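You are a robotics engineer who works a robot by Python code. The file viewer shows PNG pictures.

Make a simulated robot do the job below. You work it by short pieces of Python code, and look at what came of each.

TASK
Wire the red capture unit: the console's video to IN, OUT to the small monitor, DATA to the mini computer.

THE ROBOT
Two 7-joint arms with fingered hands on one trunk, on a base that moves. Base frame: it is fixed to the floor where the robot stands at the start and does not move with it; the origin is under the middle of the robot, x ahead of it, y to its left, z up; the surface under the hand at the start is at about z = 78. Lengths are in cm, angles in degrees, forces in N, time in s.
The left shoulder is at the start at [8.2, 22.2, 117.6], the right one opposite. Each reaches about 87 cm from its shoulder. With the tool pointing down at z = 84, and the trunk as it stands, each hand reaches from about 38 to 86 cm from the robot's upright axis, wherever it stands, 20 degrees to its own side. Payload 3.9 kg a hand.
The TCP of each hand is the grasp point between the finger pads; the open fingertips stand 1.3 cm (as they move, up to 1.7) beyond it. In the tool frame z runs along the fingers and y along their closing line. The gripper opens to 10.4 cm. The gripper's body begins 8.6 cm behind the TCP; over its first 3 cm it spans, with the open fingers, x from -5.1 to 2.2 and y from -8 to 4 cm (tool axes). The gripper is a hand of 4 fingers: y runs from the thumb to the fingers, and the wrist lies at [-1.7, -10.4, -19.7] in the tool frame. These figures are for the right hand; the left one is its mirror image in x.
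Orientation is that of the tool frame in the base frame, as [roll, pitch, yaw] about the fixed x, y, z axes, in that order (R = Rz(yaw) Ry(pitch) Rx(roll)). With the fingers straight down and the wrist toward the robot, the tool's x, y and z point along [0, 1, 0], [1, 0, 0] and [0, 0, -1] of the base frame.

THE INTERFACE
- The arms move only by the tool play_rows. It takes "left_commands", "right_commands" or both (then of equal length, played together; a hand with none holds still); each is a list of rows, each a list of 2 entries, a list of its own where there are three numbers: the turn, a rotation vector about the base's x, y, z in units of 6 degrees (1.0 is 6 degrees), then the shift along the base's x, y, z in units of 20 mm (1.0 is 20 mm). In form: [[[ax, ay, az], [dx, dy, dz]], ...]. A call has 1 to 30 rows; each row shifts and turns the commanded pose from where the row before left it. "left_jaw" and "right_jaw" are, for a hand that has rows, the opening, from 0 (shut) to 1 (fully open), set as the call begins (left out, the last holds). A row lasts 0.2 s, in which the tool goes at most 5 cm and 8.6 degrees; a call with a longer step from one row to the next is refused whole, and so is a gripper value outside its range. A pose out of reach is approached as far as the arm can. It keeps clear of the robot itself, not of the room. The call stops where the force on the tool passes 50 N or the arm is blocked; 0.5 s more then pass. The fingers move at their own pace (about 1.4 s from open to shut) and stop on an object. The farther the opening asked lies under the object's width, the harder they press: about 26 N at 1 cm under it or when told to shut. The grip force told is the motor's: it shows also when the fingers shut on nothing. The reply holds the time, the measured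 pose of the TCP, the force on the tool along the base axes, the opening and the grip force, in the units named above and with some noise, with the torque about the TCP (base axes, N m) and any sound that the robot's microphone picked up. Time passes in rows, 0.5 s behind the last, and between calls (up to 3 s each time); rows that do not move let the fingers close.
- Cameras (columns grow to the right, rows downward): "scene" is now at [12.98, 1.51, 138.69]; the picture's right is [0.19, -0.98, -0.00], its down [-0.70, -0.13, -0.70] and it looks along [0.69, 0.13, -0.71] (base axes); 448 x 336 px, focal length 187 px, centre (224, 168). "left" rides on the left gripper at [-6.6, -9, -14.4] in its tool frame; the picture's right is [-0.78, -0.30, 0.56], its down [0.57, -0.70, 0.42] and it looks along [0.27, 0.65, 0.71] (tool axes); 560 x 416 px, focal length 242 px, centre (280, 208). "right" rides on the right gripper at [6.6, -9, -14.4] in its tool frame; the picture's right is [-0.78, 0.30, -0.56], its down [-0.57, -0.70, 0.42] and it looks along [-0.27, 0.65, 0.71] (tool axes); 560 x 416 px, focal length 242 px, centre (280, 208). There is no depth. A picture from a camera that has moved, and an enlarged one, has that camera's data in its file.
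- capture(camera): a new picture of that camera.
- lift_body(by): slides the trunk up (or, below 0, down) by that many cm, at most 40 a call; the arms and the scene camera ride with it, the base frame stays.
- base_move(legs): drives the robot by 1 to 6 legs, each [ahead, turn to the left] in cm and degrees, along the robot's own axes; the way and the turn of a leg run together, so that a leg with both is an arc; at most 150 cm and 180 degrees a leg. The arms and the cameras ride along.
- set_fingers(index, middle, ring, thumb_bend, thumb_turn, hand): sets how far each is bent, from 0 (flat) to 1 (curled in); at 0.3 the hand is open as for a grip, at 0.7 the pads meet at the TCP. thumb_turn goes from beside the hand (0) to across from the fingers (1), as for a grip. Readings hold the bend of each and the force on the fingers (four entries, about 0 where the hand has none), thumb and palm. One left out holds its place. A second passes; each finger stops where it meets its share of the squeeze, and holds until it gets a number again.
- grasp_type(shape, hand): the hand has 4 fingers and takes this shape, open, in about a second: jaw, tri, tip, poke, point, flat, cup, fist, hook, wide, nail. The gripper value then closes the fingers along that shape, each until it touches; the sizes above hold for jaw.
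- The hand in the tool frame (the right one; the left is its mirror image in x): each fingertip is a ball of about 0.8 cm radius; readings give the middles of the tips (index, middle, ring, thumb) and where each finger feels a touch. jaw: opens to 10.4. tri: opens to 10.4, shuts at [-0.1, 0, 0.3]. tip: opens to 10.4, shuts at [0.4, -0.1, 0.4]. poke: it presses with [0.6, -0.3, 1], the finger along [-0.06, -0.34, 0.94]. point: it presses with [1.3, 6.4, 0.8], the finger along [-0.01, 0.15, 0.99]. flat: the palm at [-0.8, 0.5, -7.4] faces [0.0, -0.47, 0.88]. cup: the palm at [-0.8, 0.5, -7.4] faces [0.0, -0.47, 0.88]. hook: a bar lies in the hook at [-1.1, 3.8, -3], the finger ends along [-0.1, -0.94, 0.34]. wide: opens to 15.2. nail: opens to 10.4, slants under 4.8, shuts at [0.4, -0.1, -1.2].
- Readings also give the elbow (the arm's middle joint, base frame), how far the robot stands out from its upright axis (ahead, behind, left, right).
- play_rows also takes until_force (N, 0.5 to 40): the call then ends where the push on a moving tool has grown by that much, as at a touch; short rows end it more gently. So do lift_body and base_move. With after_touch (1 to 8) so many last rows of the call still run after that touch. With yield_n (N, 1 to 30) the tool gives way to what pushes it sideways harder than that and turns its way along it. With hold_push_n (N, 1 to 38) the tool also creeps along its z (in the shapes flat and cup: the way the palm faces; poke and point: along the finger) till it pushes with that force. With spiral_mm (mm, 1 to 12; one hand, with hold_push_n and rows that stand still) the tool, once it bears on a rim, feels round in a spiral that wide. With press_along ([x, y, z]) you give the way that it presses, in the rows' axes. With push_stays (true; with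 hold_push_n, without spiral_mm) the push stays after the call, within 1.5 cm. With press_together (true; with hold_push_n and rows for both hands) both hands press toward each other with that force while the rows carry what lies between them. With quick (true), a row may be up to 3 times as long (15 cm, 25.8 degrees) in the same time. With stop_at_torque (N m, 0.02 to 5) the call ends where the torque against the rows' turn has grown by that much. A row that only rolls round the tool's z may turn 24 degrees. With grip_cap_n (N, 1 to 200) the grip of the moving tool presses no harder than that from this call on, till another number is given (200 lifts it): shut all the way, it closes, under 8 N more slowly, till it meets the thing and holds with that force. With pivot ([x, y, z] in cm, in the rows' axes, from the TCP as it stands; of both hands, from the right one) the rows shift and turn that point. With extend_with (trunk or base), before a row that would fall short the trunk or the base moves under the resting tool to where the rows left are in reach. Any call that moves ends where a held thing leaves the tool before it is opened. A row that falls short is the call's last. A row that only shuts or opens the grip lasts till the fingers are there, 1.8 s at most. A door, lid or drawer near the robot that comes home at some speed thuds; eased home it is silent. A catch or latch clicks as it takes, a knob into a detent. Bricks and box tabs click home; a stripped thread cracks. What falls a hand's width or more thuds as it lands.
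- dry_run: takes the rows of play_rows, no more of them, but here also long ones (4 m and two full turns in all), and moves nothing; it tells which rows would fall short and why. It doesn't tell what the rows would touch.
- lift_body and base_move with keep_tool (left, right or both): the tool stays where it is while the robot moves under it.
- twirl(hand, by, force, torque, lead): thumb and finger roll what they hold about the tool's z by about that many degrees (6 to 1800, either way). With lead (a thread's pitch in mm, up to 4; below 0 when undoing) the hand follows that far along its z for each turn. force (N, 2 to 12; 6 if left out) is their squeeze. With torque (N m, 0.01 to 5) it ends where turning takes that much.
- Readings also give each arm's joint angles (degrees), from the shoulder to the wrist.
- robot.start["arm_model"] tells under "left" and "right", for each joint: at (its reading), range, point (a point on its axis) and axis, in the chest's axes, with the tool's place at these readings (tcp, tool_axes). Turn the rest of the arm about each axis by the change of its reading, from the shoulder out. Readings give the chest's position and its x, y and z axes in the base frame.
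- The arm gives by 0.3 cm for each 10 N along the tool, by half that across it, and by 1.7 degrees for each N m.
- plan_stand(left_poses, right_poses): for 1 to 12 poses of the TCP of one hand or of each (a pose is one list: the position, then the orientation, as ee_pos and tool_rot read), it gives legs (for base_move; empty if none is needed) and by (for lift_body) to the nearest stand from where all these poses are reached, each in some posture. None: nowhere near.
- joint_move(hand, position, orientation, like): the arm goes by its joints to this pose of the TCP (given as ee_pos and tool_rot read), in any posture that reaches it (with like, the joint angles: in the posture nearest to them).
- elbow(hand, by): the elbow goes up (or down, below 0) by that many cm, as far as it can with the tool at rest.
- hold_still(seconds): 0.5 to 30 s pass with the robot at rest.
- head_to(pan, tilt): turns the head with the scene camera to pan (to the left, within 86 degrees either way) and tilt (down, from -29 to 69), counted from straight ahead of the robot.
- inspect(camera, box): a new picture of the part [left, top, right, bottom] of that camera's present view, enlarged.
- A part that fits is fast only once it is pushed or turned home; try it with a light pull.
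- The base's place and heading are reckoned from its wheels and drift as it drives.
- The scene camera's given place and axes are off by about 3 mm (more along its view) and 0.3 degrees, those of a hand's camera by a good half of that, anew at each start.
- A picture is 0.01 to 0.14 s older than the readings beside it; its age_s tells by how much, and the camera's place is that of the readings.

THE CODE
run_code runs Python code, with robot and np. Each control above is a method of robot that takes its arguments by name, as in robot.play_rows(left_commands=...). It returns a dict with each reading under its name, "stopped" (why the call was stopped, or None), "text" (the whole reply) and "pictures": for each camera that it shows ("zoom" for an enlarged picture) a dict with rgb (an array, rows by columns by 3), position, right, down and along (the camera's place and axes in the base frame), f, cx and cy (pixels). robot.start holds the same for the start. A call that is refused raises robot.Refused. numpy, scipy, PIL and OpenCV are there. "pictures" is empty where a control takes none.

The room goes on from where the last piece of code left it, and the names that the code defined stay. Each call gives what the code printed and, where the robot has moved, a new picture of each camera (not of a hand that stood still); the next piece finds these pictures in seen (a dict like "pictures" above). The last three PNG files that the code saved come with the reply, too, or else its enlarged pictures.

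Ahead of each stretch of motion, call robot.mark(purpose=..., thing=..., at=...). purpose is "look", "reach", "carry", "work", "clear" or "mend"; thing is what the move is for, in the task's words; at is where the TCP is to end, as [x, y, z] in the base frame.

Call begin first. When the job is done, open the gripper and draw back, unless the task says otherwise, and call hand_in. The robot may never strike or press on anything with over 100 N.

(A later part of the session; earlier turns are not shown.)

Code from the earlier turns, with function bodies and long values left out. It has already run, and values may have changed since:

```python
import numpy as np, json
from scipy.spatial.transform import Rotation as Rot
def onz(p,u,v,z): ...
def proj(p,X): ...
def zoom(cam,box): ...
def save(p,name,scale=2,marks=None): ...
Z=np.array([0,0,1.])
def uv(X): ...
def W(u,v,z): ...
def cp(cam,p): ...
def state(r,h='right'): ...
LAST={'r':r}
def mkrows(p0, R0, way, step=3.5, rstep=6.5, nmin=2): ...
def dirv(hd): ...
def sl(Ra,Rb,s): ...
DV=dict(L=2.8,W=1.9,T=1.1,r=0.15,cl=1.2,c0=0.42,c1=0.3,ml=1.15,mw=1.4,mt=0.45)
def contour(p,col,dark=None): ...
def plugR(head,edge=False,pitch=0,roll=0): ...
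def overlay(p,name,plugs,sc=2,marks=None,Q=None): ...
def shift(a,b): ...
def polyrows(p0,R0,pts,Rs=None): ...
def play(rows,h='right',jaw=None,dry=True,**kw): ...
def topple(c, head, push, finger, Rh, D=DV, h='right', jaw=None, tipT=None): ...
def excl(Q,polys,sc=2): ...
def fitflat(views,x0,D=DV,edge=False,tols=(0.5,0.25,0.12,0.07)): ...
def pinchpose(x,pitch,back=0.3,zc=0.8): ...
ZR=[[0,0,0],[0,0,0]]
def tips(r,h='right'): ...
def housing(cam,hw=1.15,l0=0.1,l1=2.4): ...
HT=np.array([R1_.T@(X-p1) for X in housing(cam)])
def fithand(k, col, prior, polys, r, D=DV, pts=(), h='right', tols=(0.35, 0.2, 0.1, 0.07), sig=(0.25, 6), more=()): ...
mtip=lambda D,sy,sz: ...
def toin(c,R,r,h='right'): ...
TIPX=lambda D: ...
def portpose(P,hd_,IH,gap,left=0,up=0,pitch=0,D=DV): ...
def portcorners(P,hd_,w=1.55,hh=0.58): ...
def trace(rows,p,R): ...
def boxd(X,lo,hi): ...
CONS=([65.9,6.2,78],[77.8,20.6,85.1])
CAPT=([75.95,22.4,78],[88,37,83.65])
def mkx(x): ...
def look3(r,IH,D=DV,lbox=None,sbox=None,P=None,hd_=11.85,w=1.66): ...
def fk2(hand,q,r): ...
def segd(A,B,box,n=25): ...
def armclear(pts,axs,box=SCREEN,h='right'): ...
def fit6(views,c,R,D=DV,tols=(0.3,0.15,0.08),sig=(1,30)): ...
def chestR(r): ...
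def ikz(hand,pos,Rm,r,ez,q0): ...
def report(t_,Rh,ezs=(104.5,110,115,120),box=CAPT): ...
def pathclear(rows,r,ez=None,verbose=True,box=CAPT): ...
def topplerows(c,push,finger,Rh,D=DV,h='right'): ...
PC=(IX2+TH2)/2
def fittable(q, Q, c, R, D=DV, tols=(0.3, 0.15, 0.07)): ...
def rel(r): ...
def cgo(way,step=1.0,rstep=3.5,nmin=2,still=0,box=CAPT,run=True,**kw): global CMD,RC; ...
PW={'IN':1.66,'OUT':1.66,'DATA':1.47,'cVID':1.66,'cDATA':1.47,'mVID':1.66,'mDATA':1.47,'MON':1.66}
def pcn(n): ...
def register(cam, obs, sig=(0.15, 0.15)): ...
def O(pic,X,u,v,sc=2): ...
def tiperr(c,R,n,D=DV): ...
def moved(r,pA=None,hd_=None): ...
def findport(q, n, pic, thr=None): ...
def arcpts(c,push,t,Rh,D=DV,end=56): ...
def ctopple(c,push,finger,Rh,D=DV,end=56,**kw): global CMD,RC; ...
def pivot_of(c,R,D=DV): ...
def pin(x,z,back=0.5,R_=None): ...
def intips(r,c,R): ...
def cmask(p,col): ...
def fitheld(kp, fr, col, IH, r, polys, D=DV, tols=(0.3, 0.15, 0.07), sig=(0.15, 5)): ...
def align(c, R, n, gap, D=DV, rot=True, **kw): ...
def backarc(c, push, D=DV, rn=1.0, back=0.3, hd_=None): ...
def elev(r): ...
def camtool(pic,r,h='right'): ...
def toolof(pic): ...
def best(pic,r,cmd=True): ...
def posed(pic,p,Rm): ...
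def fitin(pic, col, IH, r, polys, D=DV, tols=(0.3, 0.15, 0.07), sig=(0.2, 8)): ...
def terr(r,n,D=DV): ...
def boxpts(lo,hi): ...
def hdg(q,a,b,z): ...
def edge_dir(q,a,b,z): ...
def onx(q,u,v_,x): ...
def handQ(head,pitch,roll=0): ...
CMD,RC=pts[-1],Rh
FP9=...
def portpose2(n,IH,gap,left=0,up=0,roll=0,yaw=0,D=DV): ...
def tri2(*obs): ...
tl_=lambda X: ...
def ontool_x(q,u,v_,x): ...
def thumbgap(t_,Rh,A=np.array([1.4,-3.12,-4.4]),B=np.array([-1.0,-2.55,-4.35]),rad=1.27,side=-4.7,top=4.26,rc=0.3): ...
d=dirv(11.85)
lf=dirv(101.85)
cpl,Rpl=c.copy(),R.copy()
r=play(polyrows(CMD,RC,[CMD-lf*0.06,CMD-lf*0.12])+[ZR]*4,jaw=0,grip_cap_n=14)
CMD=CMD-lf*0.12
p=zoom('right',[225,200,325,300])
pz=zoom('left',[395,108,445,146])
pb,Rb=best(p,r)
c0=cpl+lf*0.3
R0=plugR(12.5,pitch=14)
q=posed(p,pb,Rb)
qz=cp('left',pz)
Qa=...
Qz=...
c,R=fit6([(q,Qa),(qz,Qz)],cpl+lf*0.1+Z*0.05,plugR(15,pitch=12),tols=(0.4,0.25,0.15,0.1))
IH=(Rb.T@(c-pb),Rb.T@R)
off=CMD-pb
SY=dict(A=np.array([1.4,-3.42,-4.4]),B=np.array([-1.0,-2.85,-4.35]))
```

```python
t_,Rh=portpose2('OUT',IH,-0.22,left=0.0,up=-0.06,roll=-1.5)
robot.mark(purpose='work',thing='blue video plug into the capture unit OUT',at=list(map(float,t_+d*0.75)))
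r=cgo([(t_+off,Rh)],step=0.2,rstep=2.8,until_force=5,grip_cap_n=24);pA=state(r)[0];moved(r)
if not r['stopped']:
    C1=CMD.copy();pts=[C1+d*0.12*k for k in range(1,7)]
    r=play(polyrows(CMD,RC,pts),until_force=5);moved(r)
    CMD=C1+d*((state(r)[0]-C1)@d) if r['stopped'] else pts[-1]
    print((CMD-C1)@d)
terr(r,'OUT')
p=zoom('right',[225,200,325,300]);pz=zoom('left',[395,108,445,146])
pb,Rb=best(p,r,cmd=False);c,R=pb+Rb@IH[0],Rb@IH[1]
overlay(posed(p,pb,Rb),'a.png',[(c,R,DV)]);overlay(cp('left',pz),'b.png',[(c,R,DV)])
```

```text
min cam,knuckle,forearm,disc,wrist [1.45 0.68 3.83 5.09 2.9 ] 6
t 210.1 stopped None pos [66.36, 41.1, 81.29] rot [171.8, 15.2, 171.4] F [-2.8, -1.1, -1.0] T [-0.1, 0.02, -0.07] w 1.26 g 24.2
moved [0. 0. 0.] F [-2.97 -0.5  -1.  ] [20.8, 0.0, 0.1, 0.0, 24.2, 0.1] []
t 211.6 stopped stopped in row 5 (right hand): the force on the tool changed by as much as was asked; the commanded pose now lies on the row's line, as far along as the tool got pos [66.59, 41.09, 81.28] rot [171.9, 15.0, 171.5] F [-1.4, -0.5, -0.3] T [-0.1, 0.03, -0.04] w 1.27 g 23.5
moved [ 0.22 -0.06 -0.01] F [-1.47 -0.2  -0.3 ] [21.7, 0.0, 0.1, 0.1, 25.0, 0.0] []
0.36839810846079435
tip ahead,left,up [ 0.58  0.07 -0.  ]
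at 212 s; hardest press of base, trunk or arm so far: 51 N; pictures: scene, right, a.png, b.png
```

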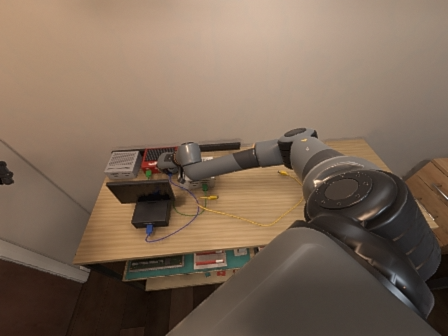

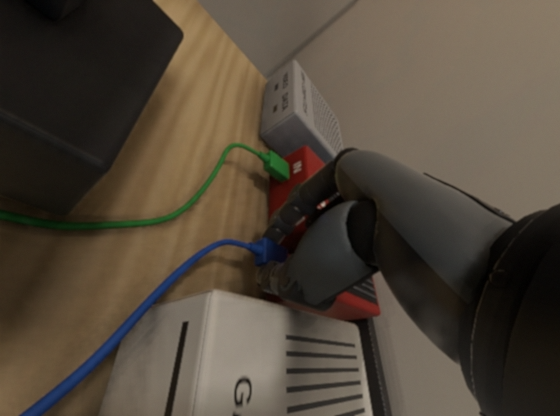

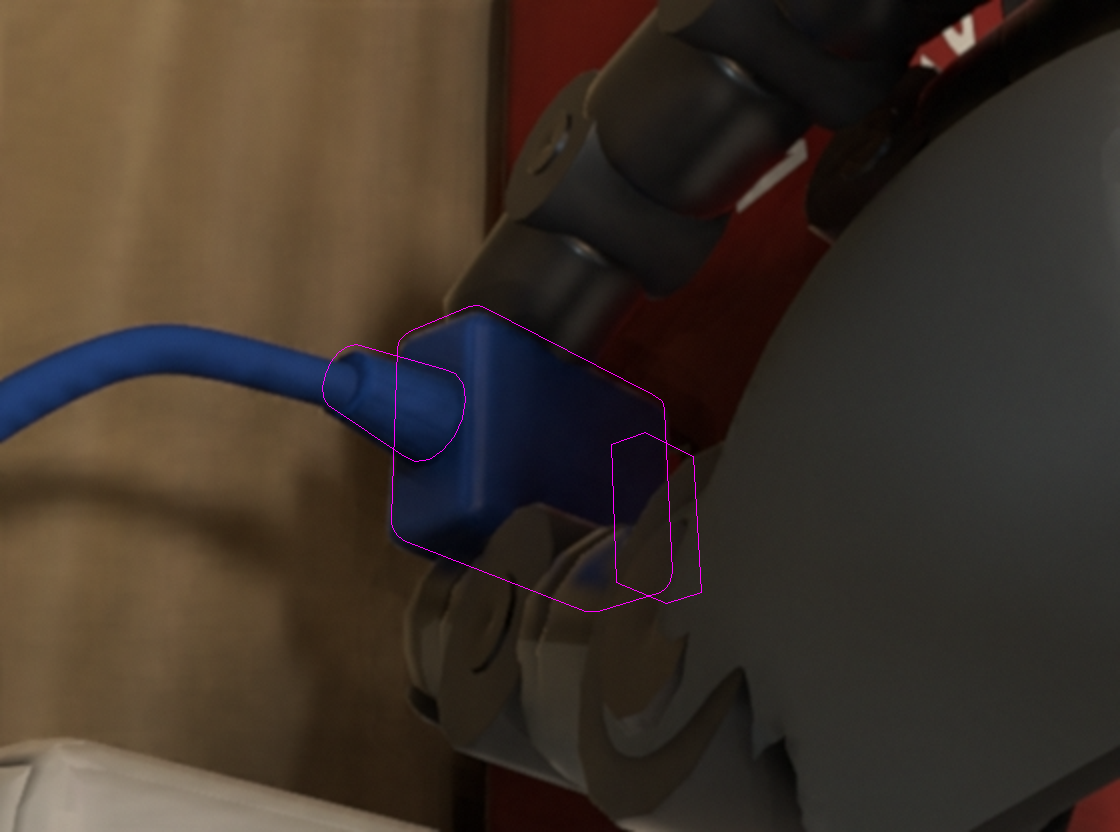

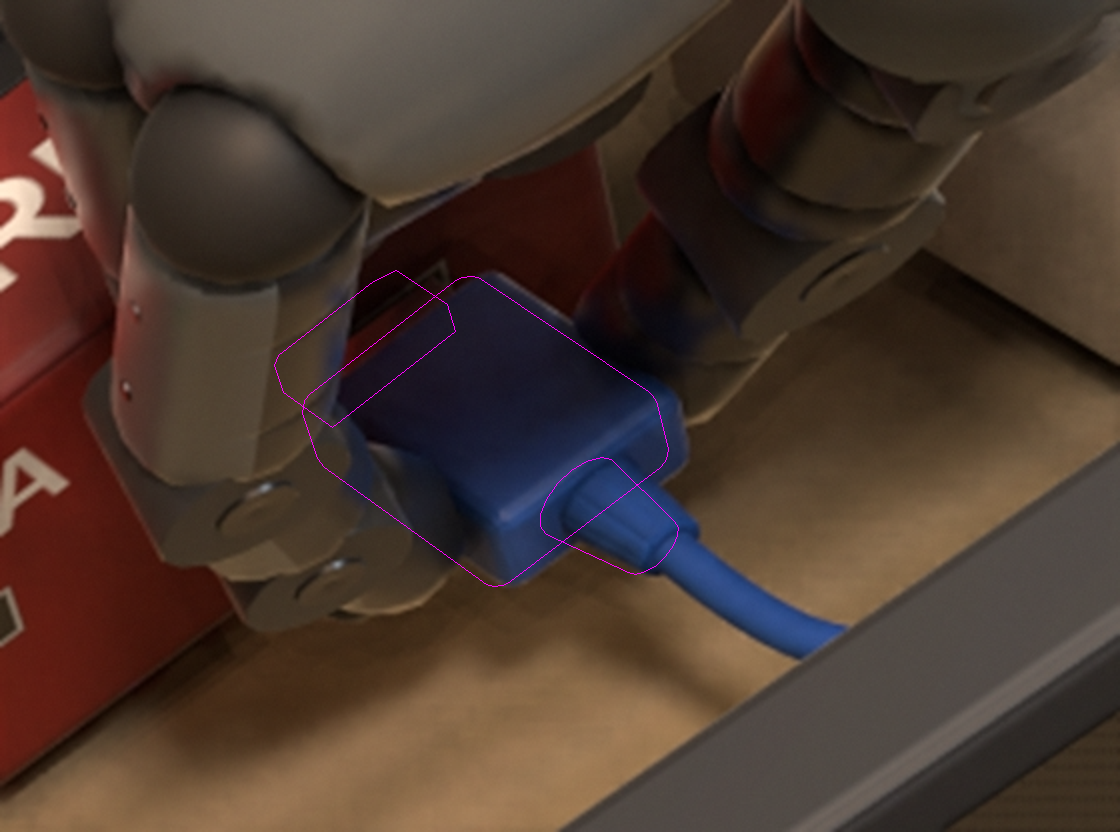

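```python
ax=CMD+RC@IH[0]
Rn=Rot.from_rotvec(np.radians(-3)*d).as_matrix()@RC;tn=ax-Rn@IH[0]
robot.mark(purpose='work',thing='blue video plug into the capture unit OUT',at=list(map(float,tn+d*0.5)))
r=cgo([(tn,Rn)],rstep=2,still=2);moved(r);print(r['right_wrist_torque'])
T=np.array(r['right_wrist_torque'])
p=zoom('right',[225,200,325,300]);pz=zoom('left',[395,108,445,146])
IH2,Q,q0=fitin(p,'blue',IH,r,FP9);pb,Rb=best(p,r);c,R=pb+Rb@IH2[0],Rb@IH2[1]
tiperr(c,R,'OUT');print(Rot.from_matrix(R).as_euler('ZYX',degrees=True)*[1,-1,1])
overlay(posed(p,pb,Rb),'a.png',[(c,R,DV)],Q=Q);overlay(cp('left',pz),'b.png',[(c,R,DV)],marks=list(pcn('OUT')))
```

```text
min cam,knuckle,forearm,disc,wrist [2.07 0.68 3.89 4.06 4.1 ] 2
t 212.5 stopped None pos [66.58, 41.04, 81.28] rot [174.3, 16.1, 172.3] F [-1.9, -0.6, -0.1] T [0.01, 0.04, -0.04] w 1.27 g 24.4
moved [ 0.2  -0.1  -0.01] F [-1.6  -0.54 -0.83] [22.7, 0.1, 0.0, 0.0, 23.0, 0.0] []
[0.01, 0.04, -0.04]
dx [-0.09 -0.06  0.01  0.56 -0.22  0.84] sd [0.04 0.06 0.1  1.3  1.24 0.67] tips [array([-0.25,  1.51,  0.13]), array([-0.27, -1.48,  0.01])] touch [array([-0.24,  1.1 , -0.01]), array([-0.26, -0.94, -0.06])]
tip ahead,left,up [ 0.63 -0.18 -0.05]
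[10.86  0.25 -4.78]
at 213 s; hardest press of base, trunk or arm so far: 51 N; pictures: scene, a.png, b.png
```

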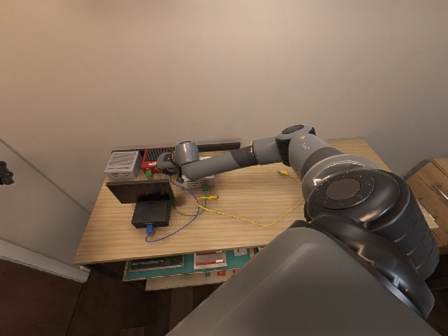

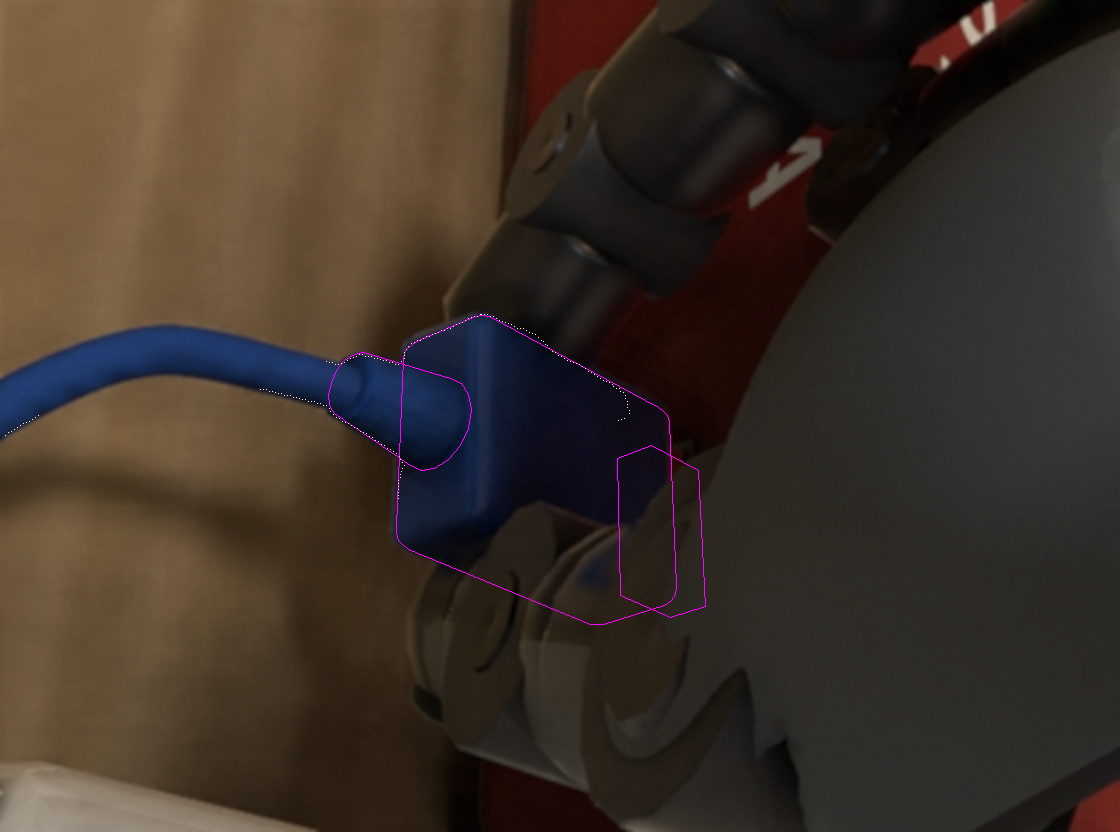

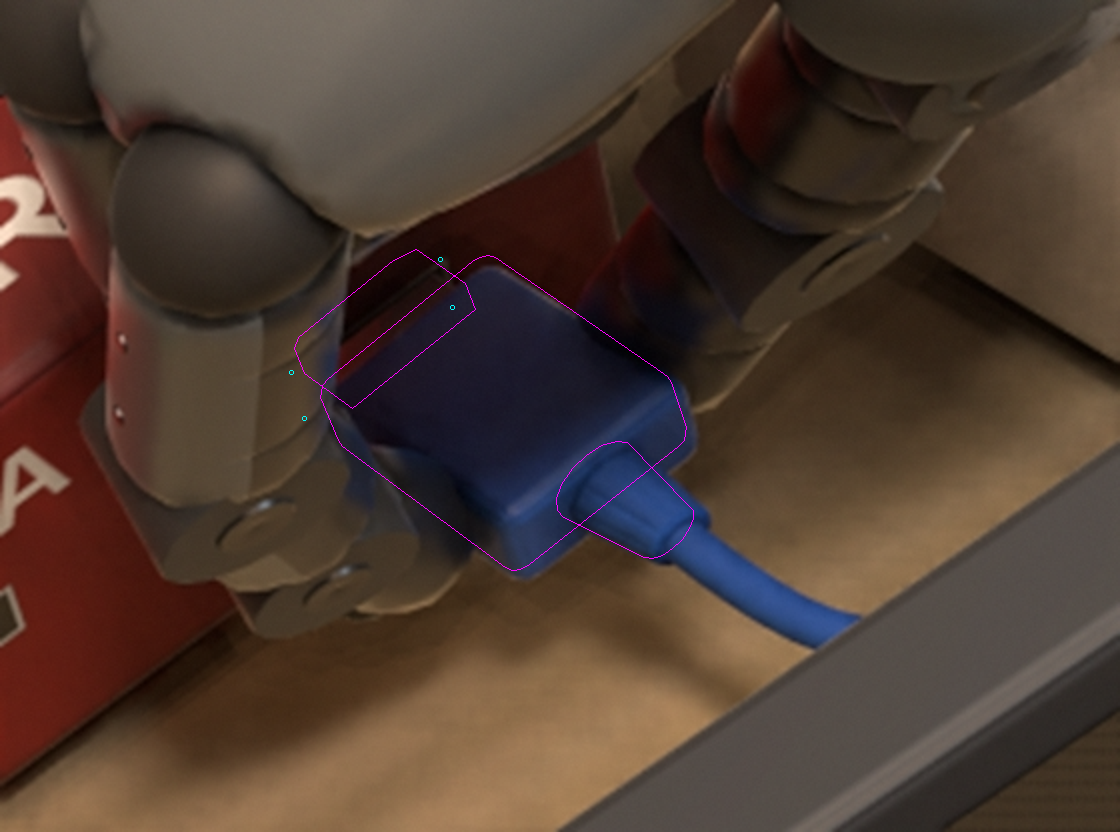

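```python
pA=state(r)[0];C1=CMD.copy();pts=[C1+d*0.14*k+Z*0.04*min(1,k/3)*0 for k in range(1,12)]
r=play(polyrows(CMD,RC,pts),until_force=16,grip_cap_n=24);moved(r)
CMD=C1+d*((state(r)[0]-C1)@d) if r['stopped'] else pts[-1]
print((CMD-C1)@d);terr(r,'OUT')
pz=zoom('left',[385,100,455,153]);save(pz,'b.png',2)
p=zoom('right',[225,200,325,300]);save(p,'a.png',2)
```

```text
t 214.9 stopped None pos [67.13, 41.32, 81.34] rot [174.4, 15.5, 172.7] F [-15.4, -4.3, -0.5] T [-0.07, 0.09, 0.04] w 1.27 g 23.8
moved [0.6  0.16 0.06] F [-15.95  -1.05  -0.5 ] [23.1, 0.0, 0.1, 0.1, 25.6, 0.0] ['heard: snap']
1.5399999999999954
tip ahead,left,up [1.15 0.19 0.04]
at 215 s; hardest press of base, trunk or arm so far: 51 N; pictures: scene, right, b.png, a.png
```

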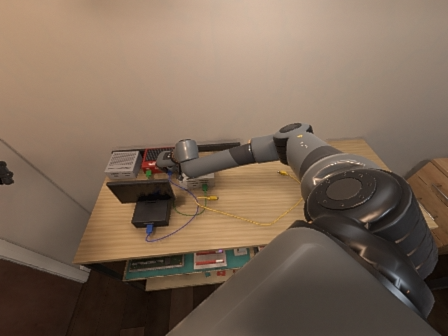

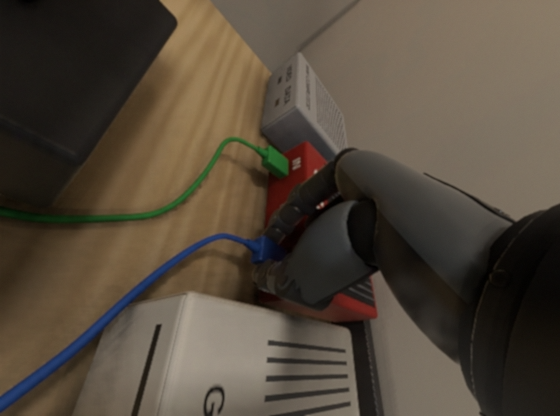

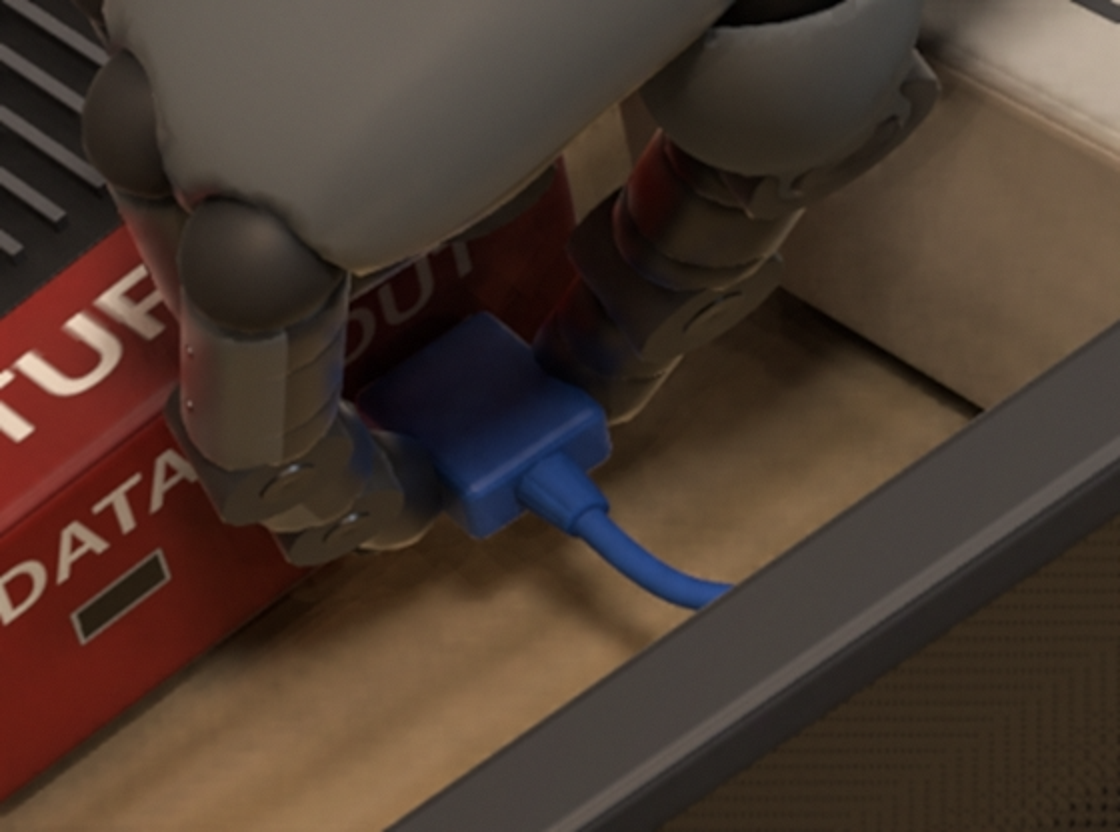

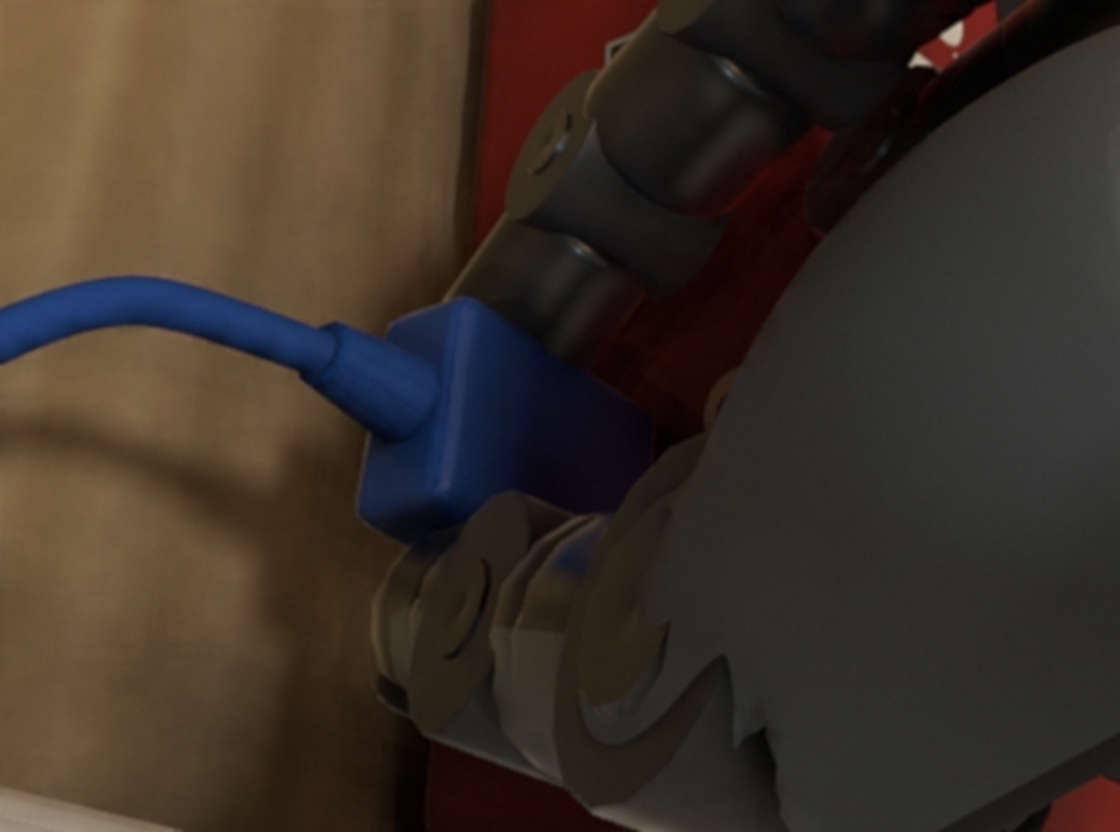

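```python
C1=CMD.copy();pts=[C1-d*x for x in (0.35,0.75,1.1,1.3,1.42)]
robot.mark(purpose='work',thing='light pull on the blue plug in OUT',at=list(map(float,pts[-1])))
r=play(polyrows(CMD,RC,pts)+[ZR]*3);CMD=pts[-1];moved(r)
pz=zoom('left',[385,100,455,153]);save(pz,'b.png',2)
ps=zoom('scene',[130,150,320,260]);save(ps,'c.png',2)
```

```text
t 216.6 stopped None pos [66.98, 40.94, 81.23] rot [174.3, 16.1, 172.2] F [4.0, -0.4, -0.5] T [0.05, 0.01, -0.04] w 1.26 g 24.0
moved [ 0.37 -0.18 -0.05] F [ 3.41 -0.45 -0.41] [21.5, 0.0, 0.1, 0.0, 22.5, 0.1] []
at 217 s; hardest press of base, trunk or arm so far: 51 N; pictures: scene, right, b.png, c.png
```

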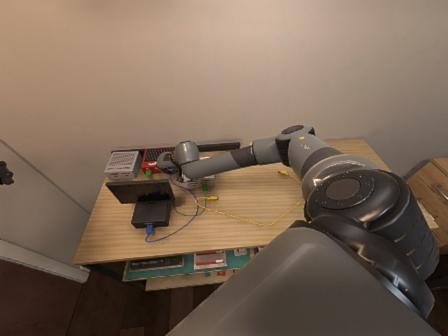

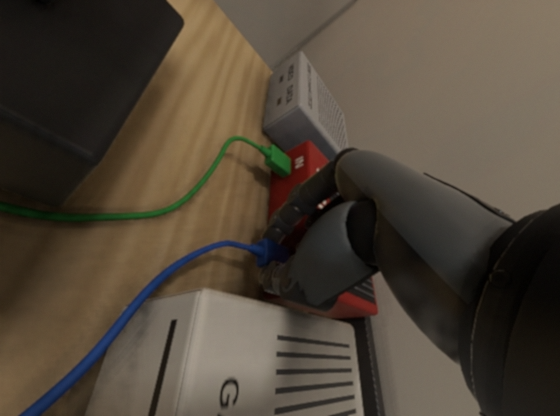

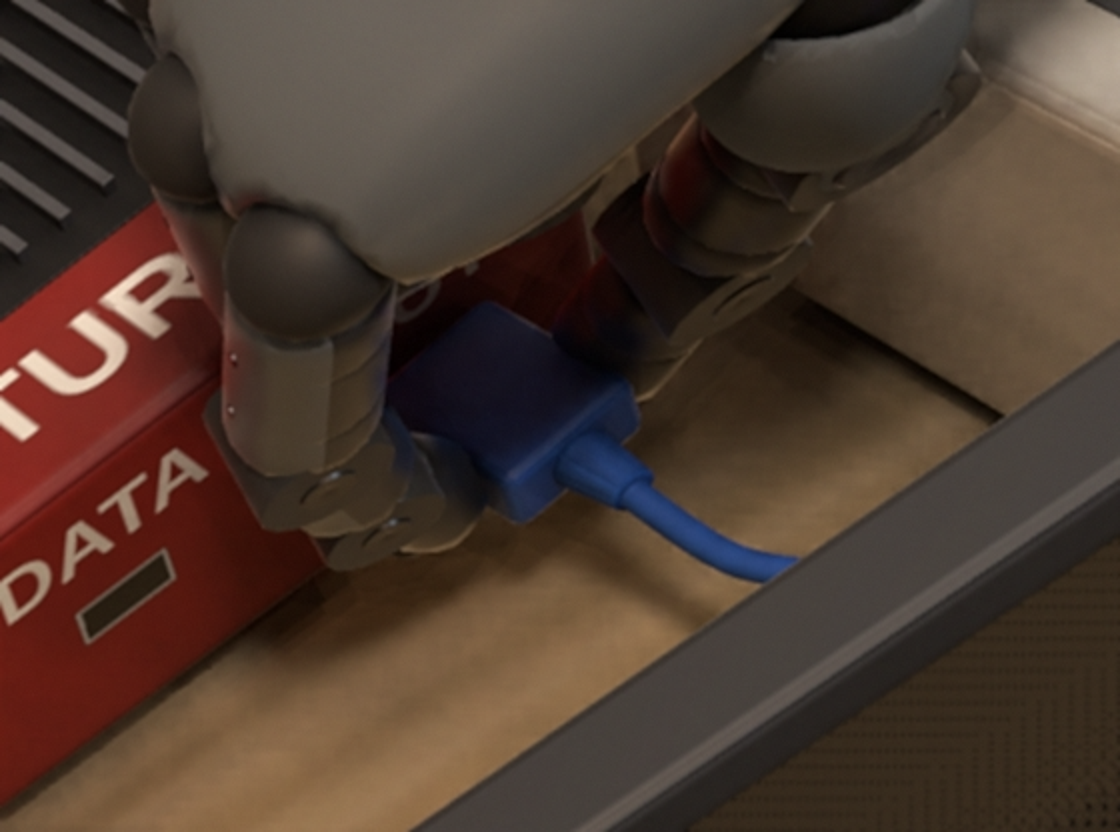

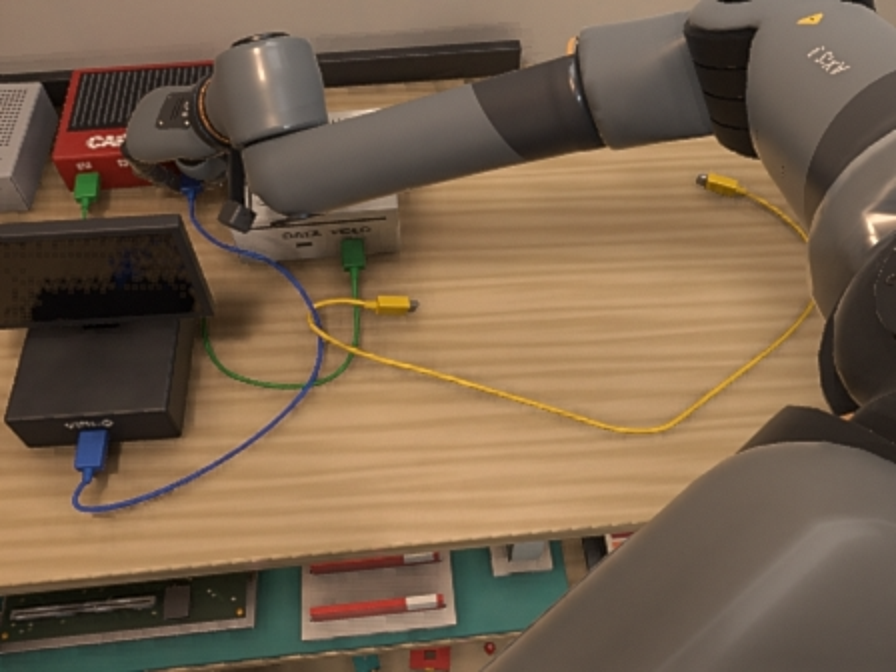

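```python
ps1=zoom('scene',[186,203,226,233]);save(ps1,'a.png',2)
ps2=zoom('scene',[272,160,312,190]);save(ps2,'b.png',2)
pl=zoom('left',[490,80,560,132]);save(pl,'c.png',2)
```

```text
at 217 s; hardest press of base, trunk or arm so far: 51 N; pictures: a.png, b.png, c.png
```

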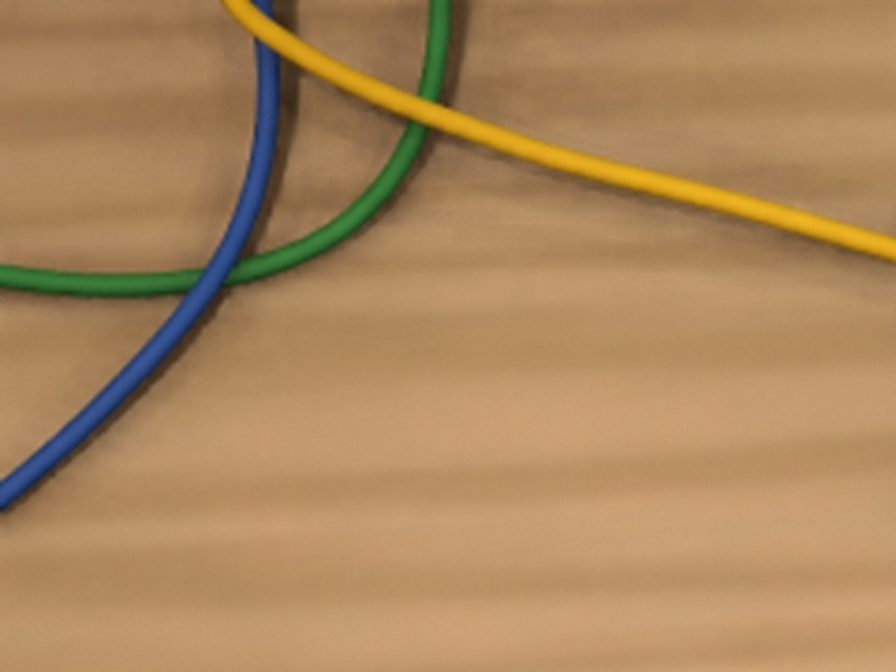

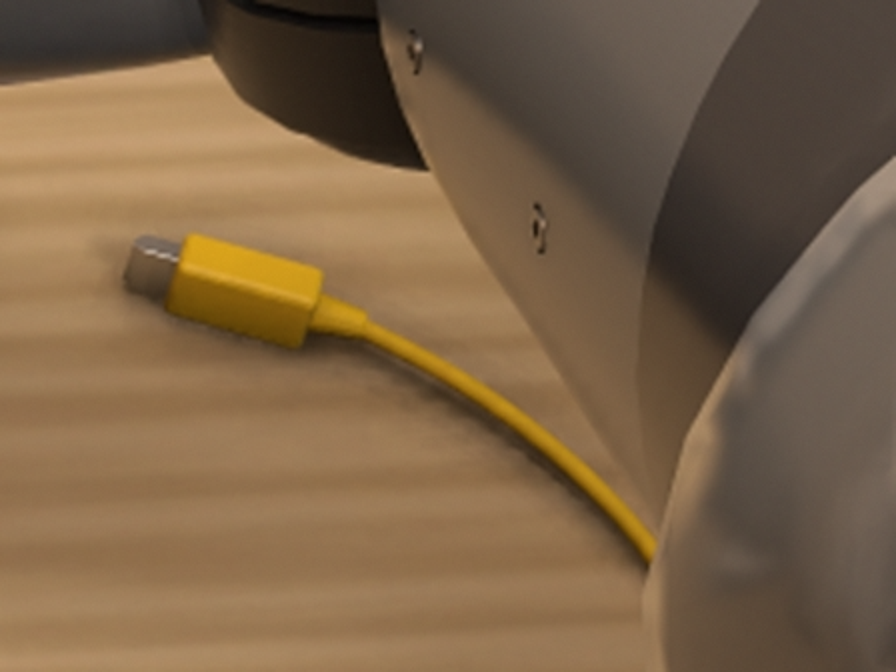

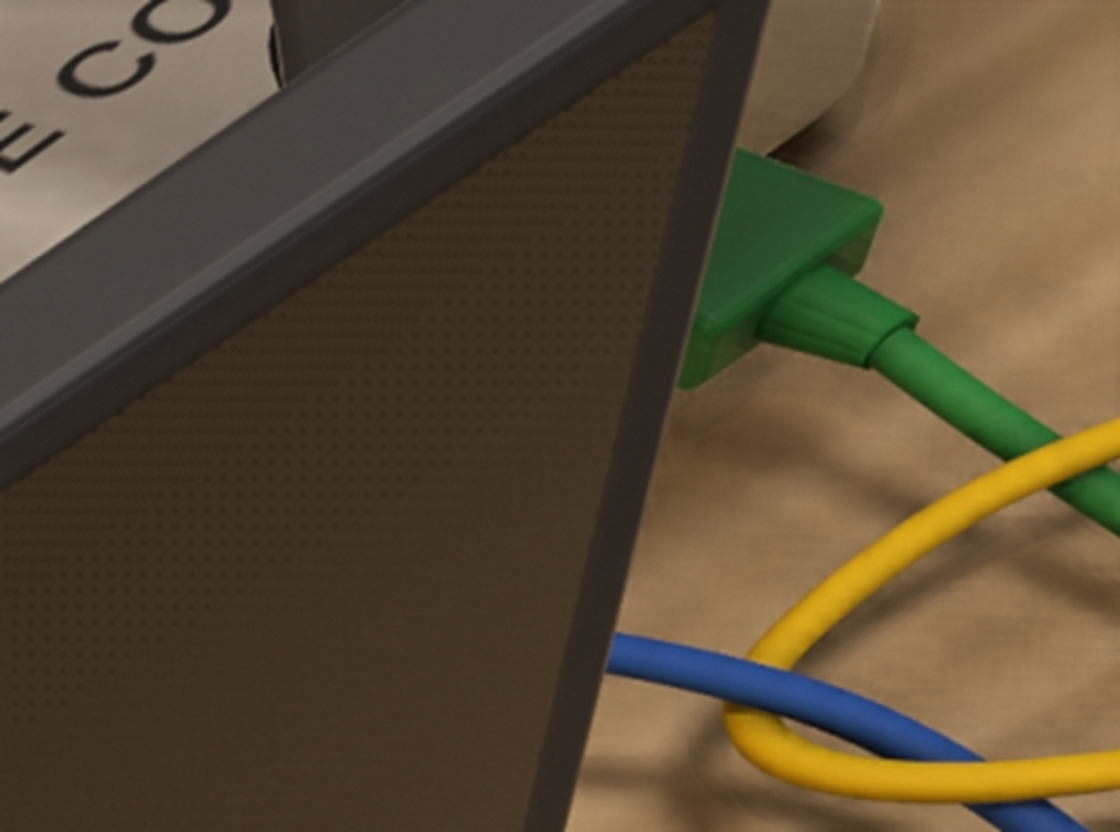

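```python
print(np.array(HT),PW)
ps1=zoom('scene',[192,187,224,211]);save(ps1,'a.png',2)
ps2=zoom('scene',[274,162,298,180]);save(ps2,'b.png',2)
```

```text
[[  8.03  -8.86 -14.33]
 [  8.64 -10.35 -15.97]
 [  6.71 -10.47 -13.35]
 [  7.32 -11.96 -14.99]
 [  6.25  -8.17 -15.61]
 [  6.85  -9.67 -17.25]
 [  4.93  -9.78 -14.63]
 [  5.53 -11.28 -16.27]] {'IN': 1.66, 'OUT': 1.66, 'DATA': 1.47, 'cVID': 1.66, 'cDATA': 1.47, 'mVID': 1.66, 'mDATA': 1.47, 'MON': 1.66}
at 217 s; hardest press of base, trunk or arm so far: 51 N; pictures: a.png, b.png
```

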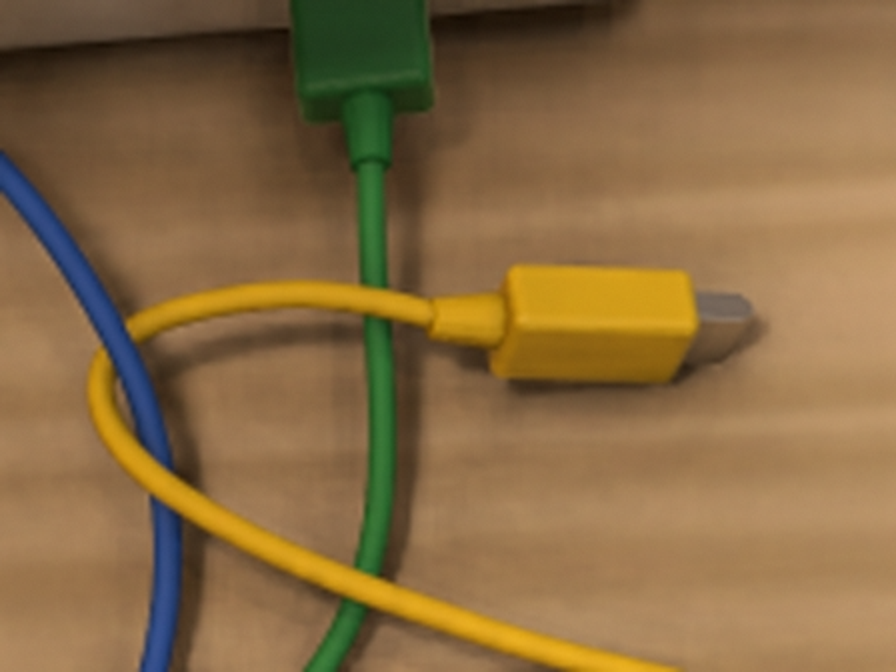

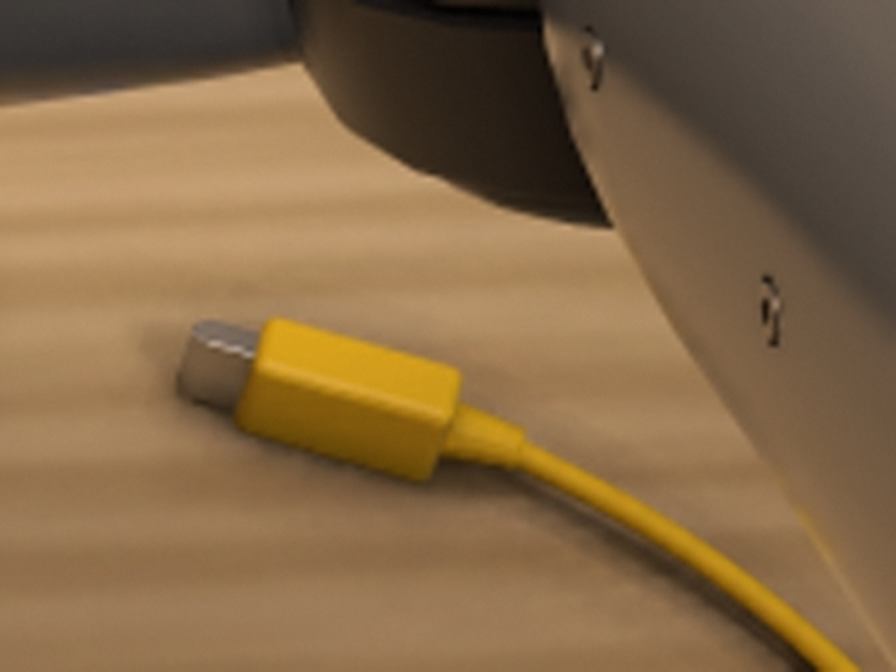

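```python
DY=dict(DV);DY.update(W=1.75,mw=1.19)
q1=cp('scene',ps1);q2=cp('scene',ps2)
Q1=excl(contour(ps1,'yellow'),[[(0,0),(428,0),(428,672),(0,672)],[(0,500),(896,500),(896,672),(0,672)]]);Q2=excl(contour(ps2,'yellow'),[[(528,0),(896,0),(896,672),(528,672)]])
a=onz(q1,297,162,79.0);b=onz(q2,175,198,79.0);print(a,uv(a),b,uv(b))
x1,m1=fitflat([(q1,Q1)],[a[0],a[1],-80],DY,edge=True)
x2,m2=fitflat([(q2,Q2)],[b[0],b[1],90],DY,edge=True)
overlay(q1,'a.png',[m1],Q=Q1);overlay(q2,'b.png',[m2],Q=Q2)
print(uv(m1[0]),uv(m2[0]))
for px in [(370,300),(118,345),(160,480),(365,590)]: print(uv(onz(q1,px[0]/2,px[1]/2,79.3)))
```

```text
[56.84 20.62 79.  ] [60.02  7.31 79.  ] [73.43 -8.57 79.  ] [ 69.62 -24.87  79.  ]
fit [ 56.81  20.57 -86.32] sd 0.029 193
fit [73.28 -8.52 75.77] sd 0.040 208
[59.99  7.26 79.03] [ 69.48 -24.78  79.03]
[60.61 10.49 79.3 ]
[60.29 14.12 79.3 ]
[58.03 13.58 79.3 ]
[55.98 10.79 79.3 ]
at 217 s; hardest press of base, trunk or arm so far: 51 N; pictures: a.png, b.png
```

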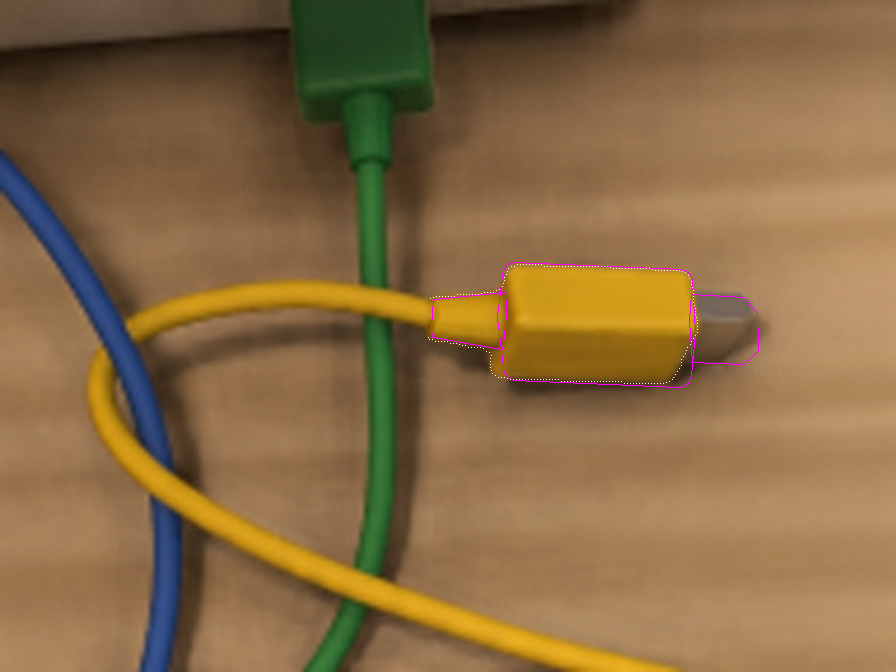

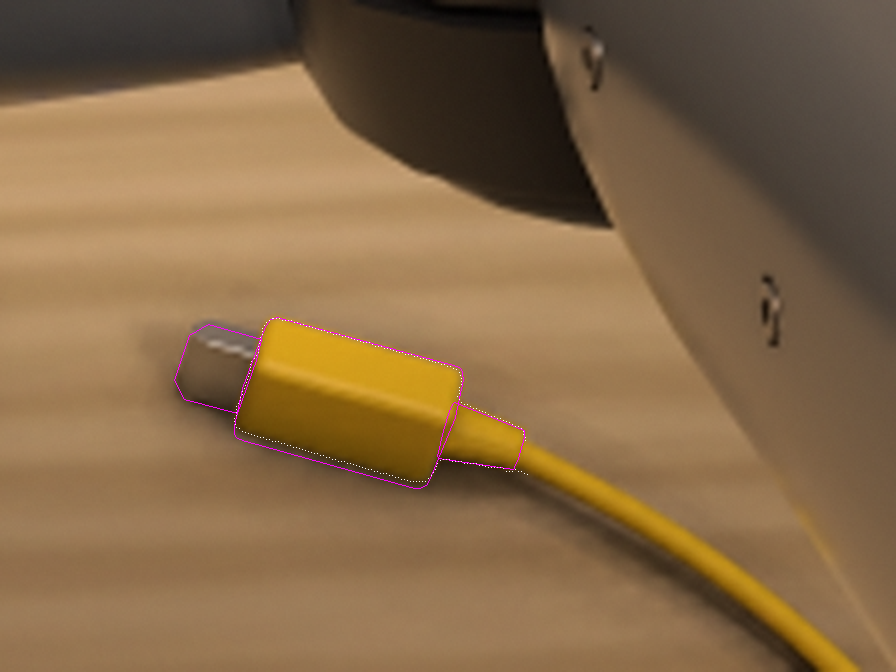

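```python
cy=m1[0].copy();hy=-86
Rr=Rot.from_rotvec(np.radians(-2.5)*d).as_matrix()@RC;tr=CMD+RC@PC-Rr@PC+lf*0.12+d*0.15
Ry=handQ(hy,4);push=-dirv(hy+90)
tI=np.array([0.98,3.05,0.42])  # index tip at jaw 0.45 (about)
pts=arcpts(cy,push,tI,Ry,DY)
print([uv(x).round(1) for x in pts])
w1=tr+Z*4.5-d*0.5+lf*0.1
w2=W(71.5,21,91.5);R2=sl(Rr,Ry,0.15)
w3=W(65,10,91.5);R3=sl(Rr,Ry,0.6)
w4=pts[0]+Z*4.5
way=[(w1,Rr),(w2,R2),(w3,R3),(w4,Ry)]
rows=mkrows(tr,Rr,way,2.8,7)
rr=dict(LAST['r']);rr['right_ee_pos']=list(tr);rr['right_tool_rot']=list(Rot.from_matrix(Rr).as_euler('xyz',degrees=True))
o=pathclear(rows,rr,box=CONS)
print(robot.dry_run(right_commands=rows)['text'])
for t_ in (pts[0],pts[-1]): report(t_,Ry,box=CONS)
```

```text
[array([58.5,  7.5, 79.7]), array([58.1,  7.6, 79.8]), array([57.7,  7.6, 80.2]), array([57.3,  7.7, 80.5]), array([56.8,  7.8, 80.7]), array([56.3,  7.8, 80.7])]
u v z cam knuckle forearm disc wrist
[[74.3 25.1 82.2  1.8  3.6  3.   2.9  3.6]
 [74.1 25.1 84.2  1.7  4.7  2.7  2.4  3.9]
 [73.7 25.1 86.6  1.2  6.   3.4  2.7  4.7]
 [73.  23.8 89.3  2.3  7.4  5.2  4.7  6.2]
 [72.  21.9 91.2  4.4  8.6  7.3  6.8  8. ]
 [71.  20.2 91.5  4.8  8.8  8.1  7.8  8.5]
 [70.1 18.4 91.5  5.1  8.8  8.8  8.9  9.1]
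 [69.1 16.5 91.5  5.6  8.8  9.8 10.2  9.7]
 [68.1 14.6 91.5  6.1  8.8 11.  11.7 10.5]
 [67.1 12.8 91.5  6.6  8.8 12.1 13.  11.3]
 [66.1 11.3 91.5  7.   8.8 13.  14.2 12. ]
 [65.2 10.1 91.5  7.1  8.8 13.6 15.  12.4]
 [64.2  9.4 91.3  6.9  8.8 13.9 15.7 12.5]
 [63.2  8.7 90.5  6.4  8.1 14.1 16.3 12.3]
 [62.1  8.1 89.4  5.5  7.  14.2 16.9 11.6]
 [60.9  7.7 87.9  4.4  5.7 14.2 17.6 10.4]
 [59.7  7.5 86.2  3.3  4.8 14.1 18.2  8.8]
 [58.9  7.5 84.8  2.7  4.6 14.1 18.7  7.6]
 [58.5  7.5 84.2  2.5  4.8 14.  18.9  7. ]]
every row is in reach
right fingertips at the last pose, as now bent (base frame): [[56.5, 20.9, 83.9], [54.2, 19.8, 90.0], [53.5, 18.0, 90.7], [53.5, 20.5, 83.9]]
cam 2.5 knuckle 4.5 | ez 104(e0.0): [13.1 17.5  5.6] ez 110(e0.0): [13.8 18.9  5.1] ez 115(e0.0): [14.3 19.9  4.7] ez 120(e0.0): [14.5 20.5  4.5] 
cam 4.6 knuckle 6.7 | ez 104(e0.0): [14.8 19.4  6.9] ez 110(e0.0): [15.5 20.7  6.5] ez 115(e0.0): [15.8 21.5  6.2] ez 120(e0.0): [15.9 22.   6.1]
at 217 s; hardest press of base, trunk or arm so far: 51 N; pictures: scene
```

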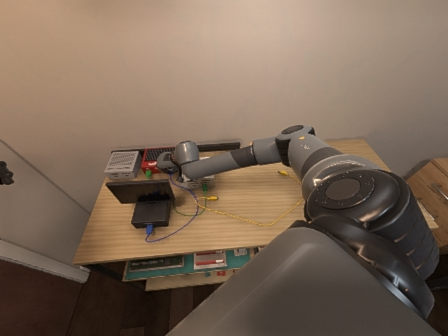

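```python
w1=tr+Z*4.5+lf*0.05;R1_=RC
way=[(w1,R1_),(w2,sl(RC,Ry,0.15)),(w3,sl(RC,Ry,0.6)),(w4,Ry)]
rows=polyrows(CMD,RC,[tr],[Rr])+[ZR]+mkrows(tr,Rr,way,2.8,7)
o=pathclear(rows,LAST['r'],verbose=False,box=CAPT);print(o.min(0)[3:],len(rows));assert o[:,[3,5,6,7]].min()>1.3
robot.mark(purpose='reach',thing='near yellow data plug (letting go of the blue plug on the way)',at=list(map(float,w4)))
r=play(rows,jaw=0.25);CMD,RC=w4,Ry
print(r['right_elbow'],r['right_fingertips'],[l for l in r['text'].split('\n') if any(w in l for w in('lean','heard','hardest'))])
q=cp('right',robot.capture(camera='right')['pictures']['right']);u0,v0=proj(q,cy)
p=zoom('right',[u0-50,v0-38,u0+50,v0+38]);save(p,'a.png',2)
pz=zoom('left',[370,90,470,165]);save(pz,'b.png',2)
```

```text
[1.91 0.5  3.32 3.05 3.82] 21
t 221.3 stopped None pos [55.11, 20.5, 84.2] rot [177.4, 3.6, 76.5] F [0.1, -0.9, 0.0] T [-0.02, 0.0, -0.01] w 2.68 g 0.1
[50.47, -11.11, 107.19] [[0.89, 1.89, 0.42], [-1.13, -0.28, -4.63], [-3.01, -0.69, -5.49], [-0.07, -2.18, 0.37]] ['hardest press of base, trunk or arm so far: 51 N']
at 221 s; hardest press of base, trunk or arm so far: 51 N; pictures: scene, right, a.png, b.png
```

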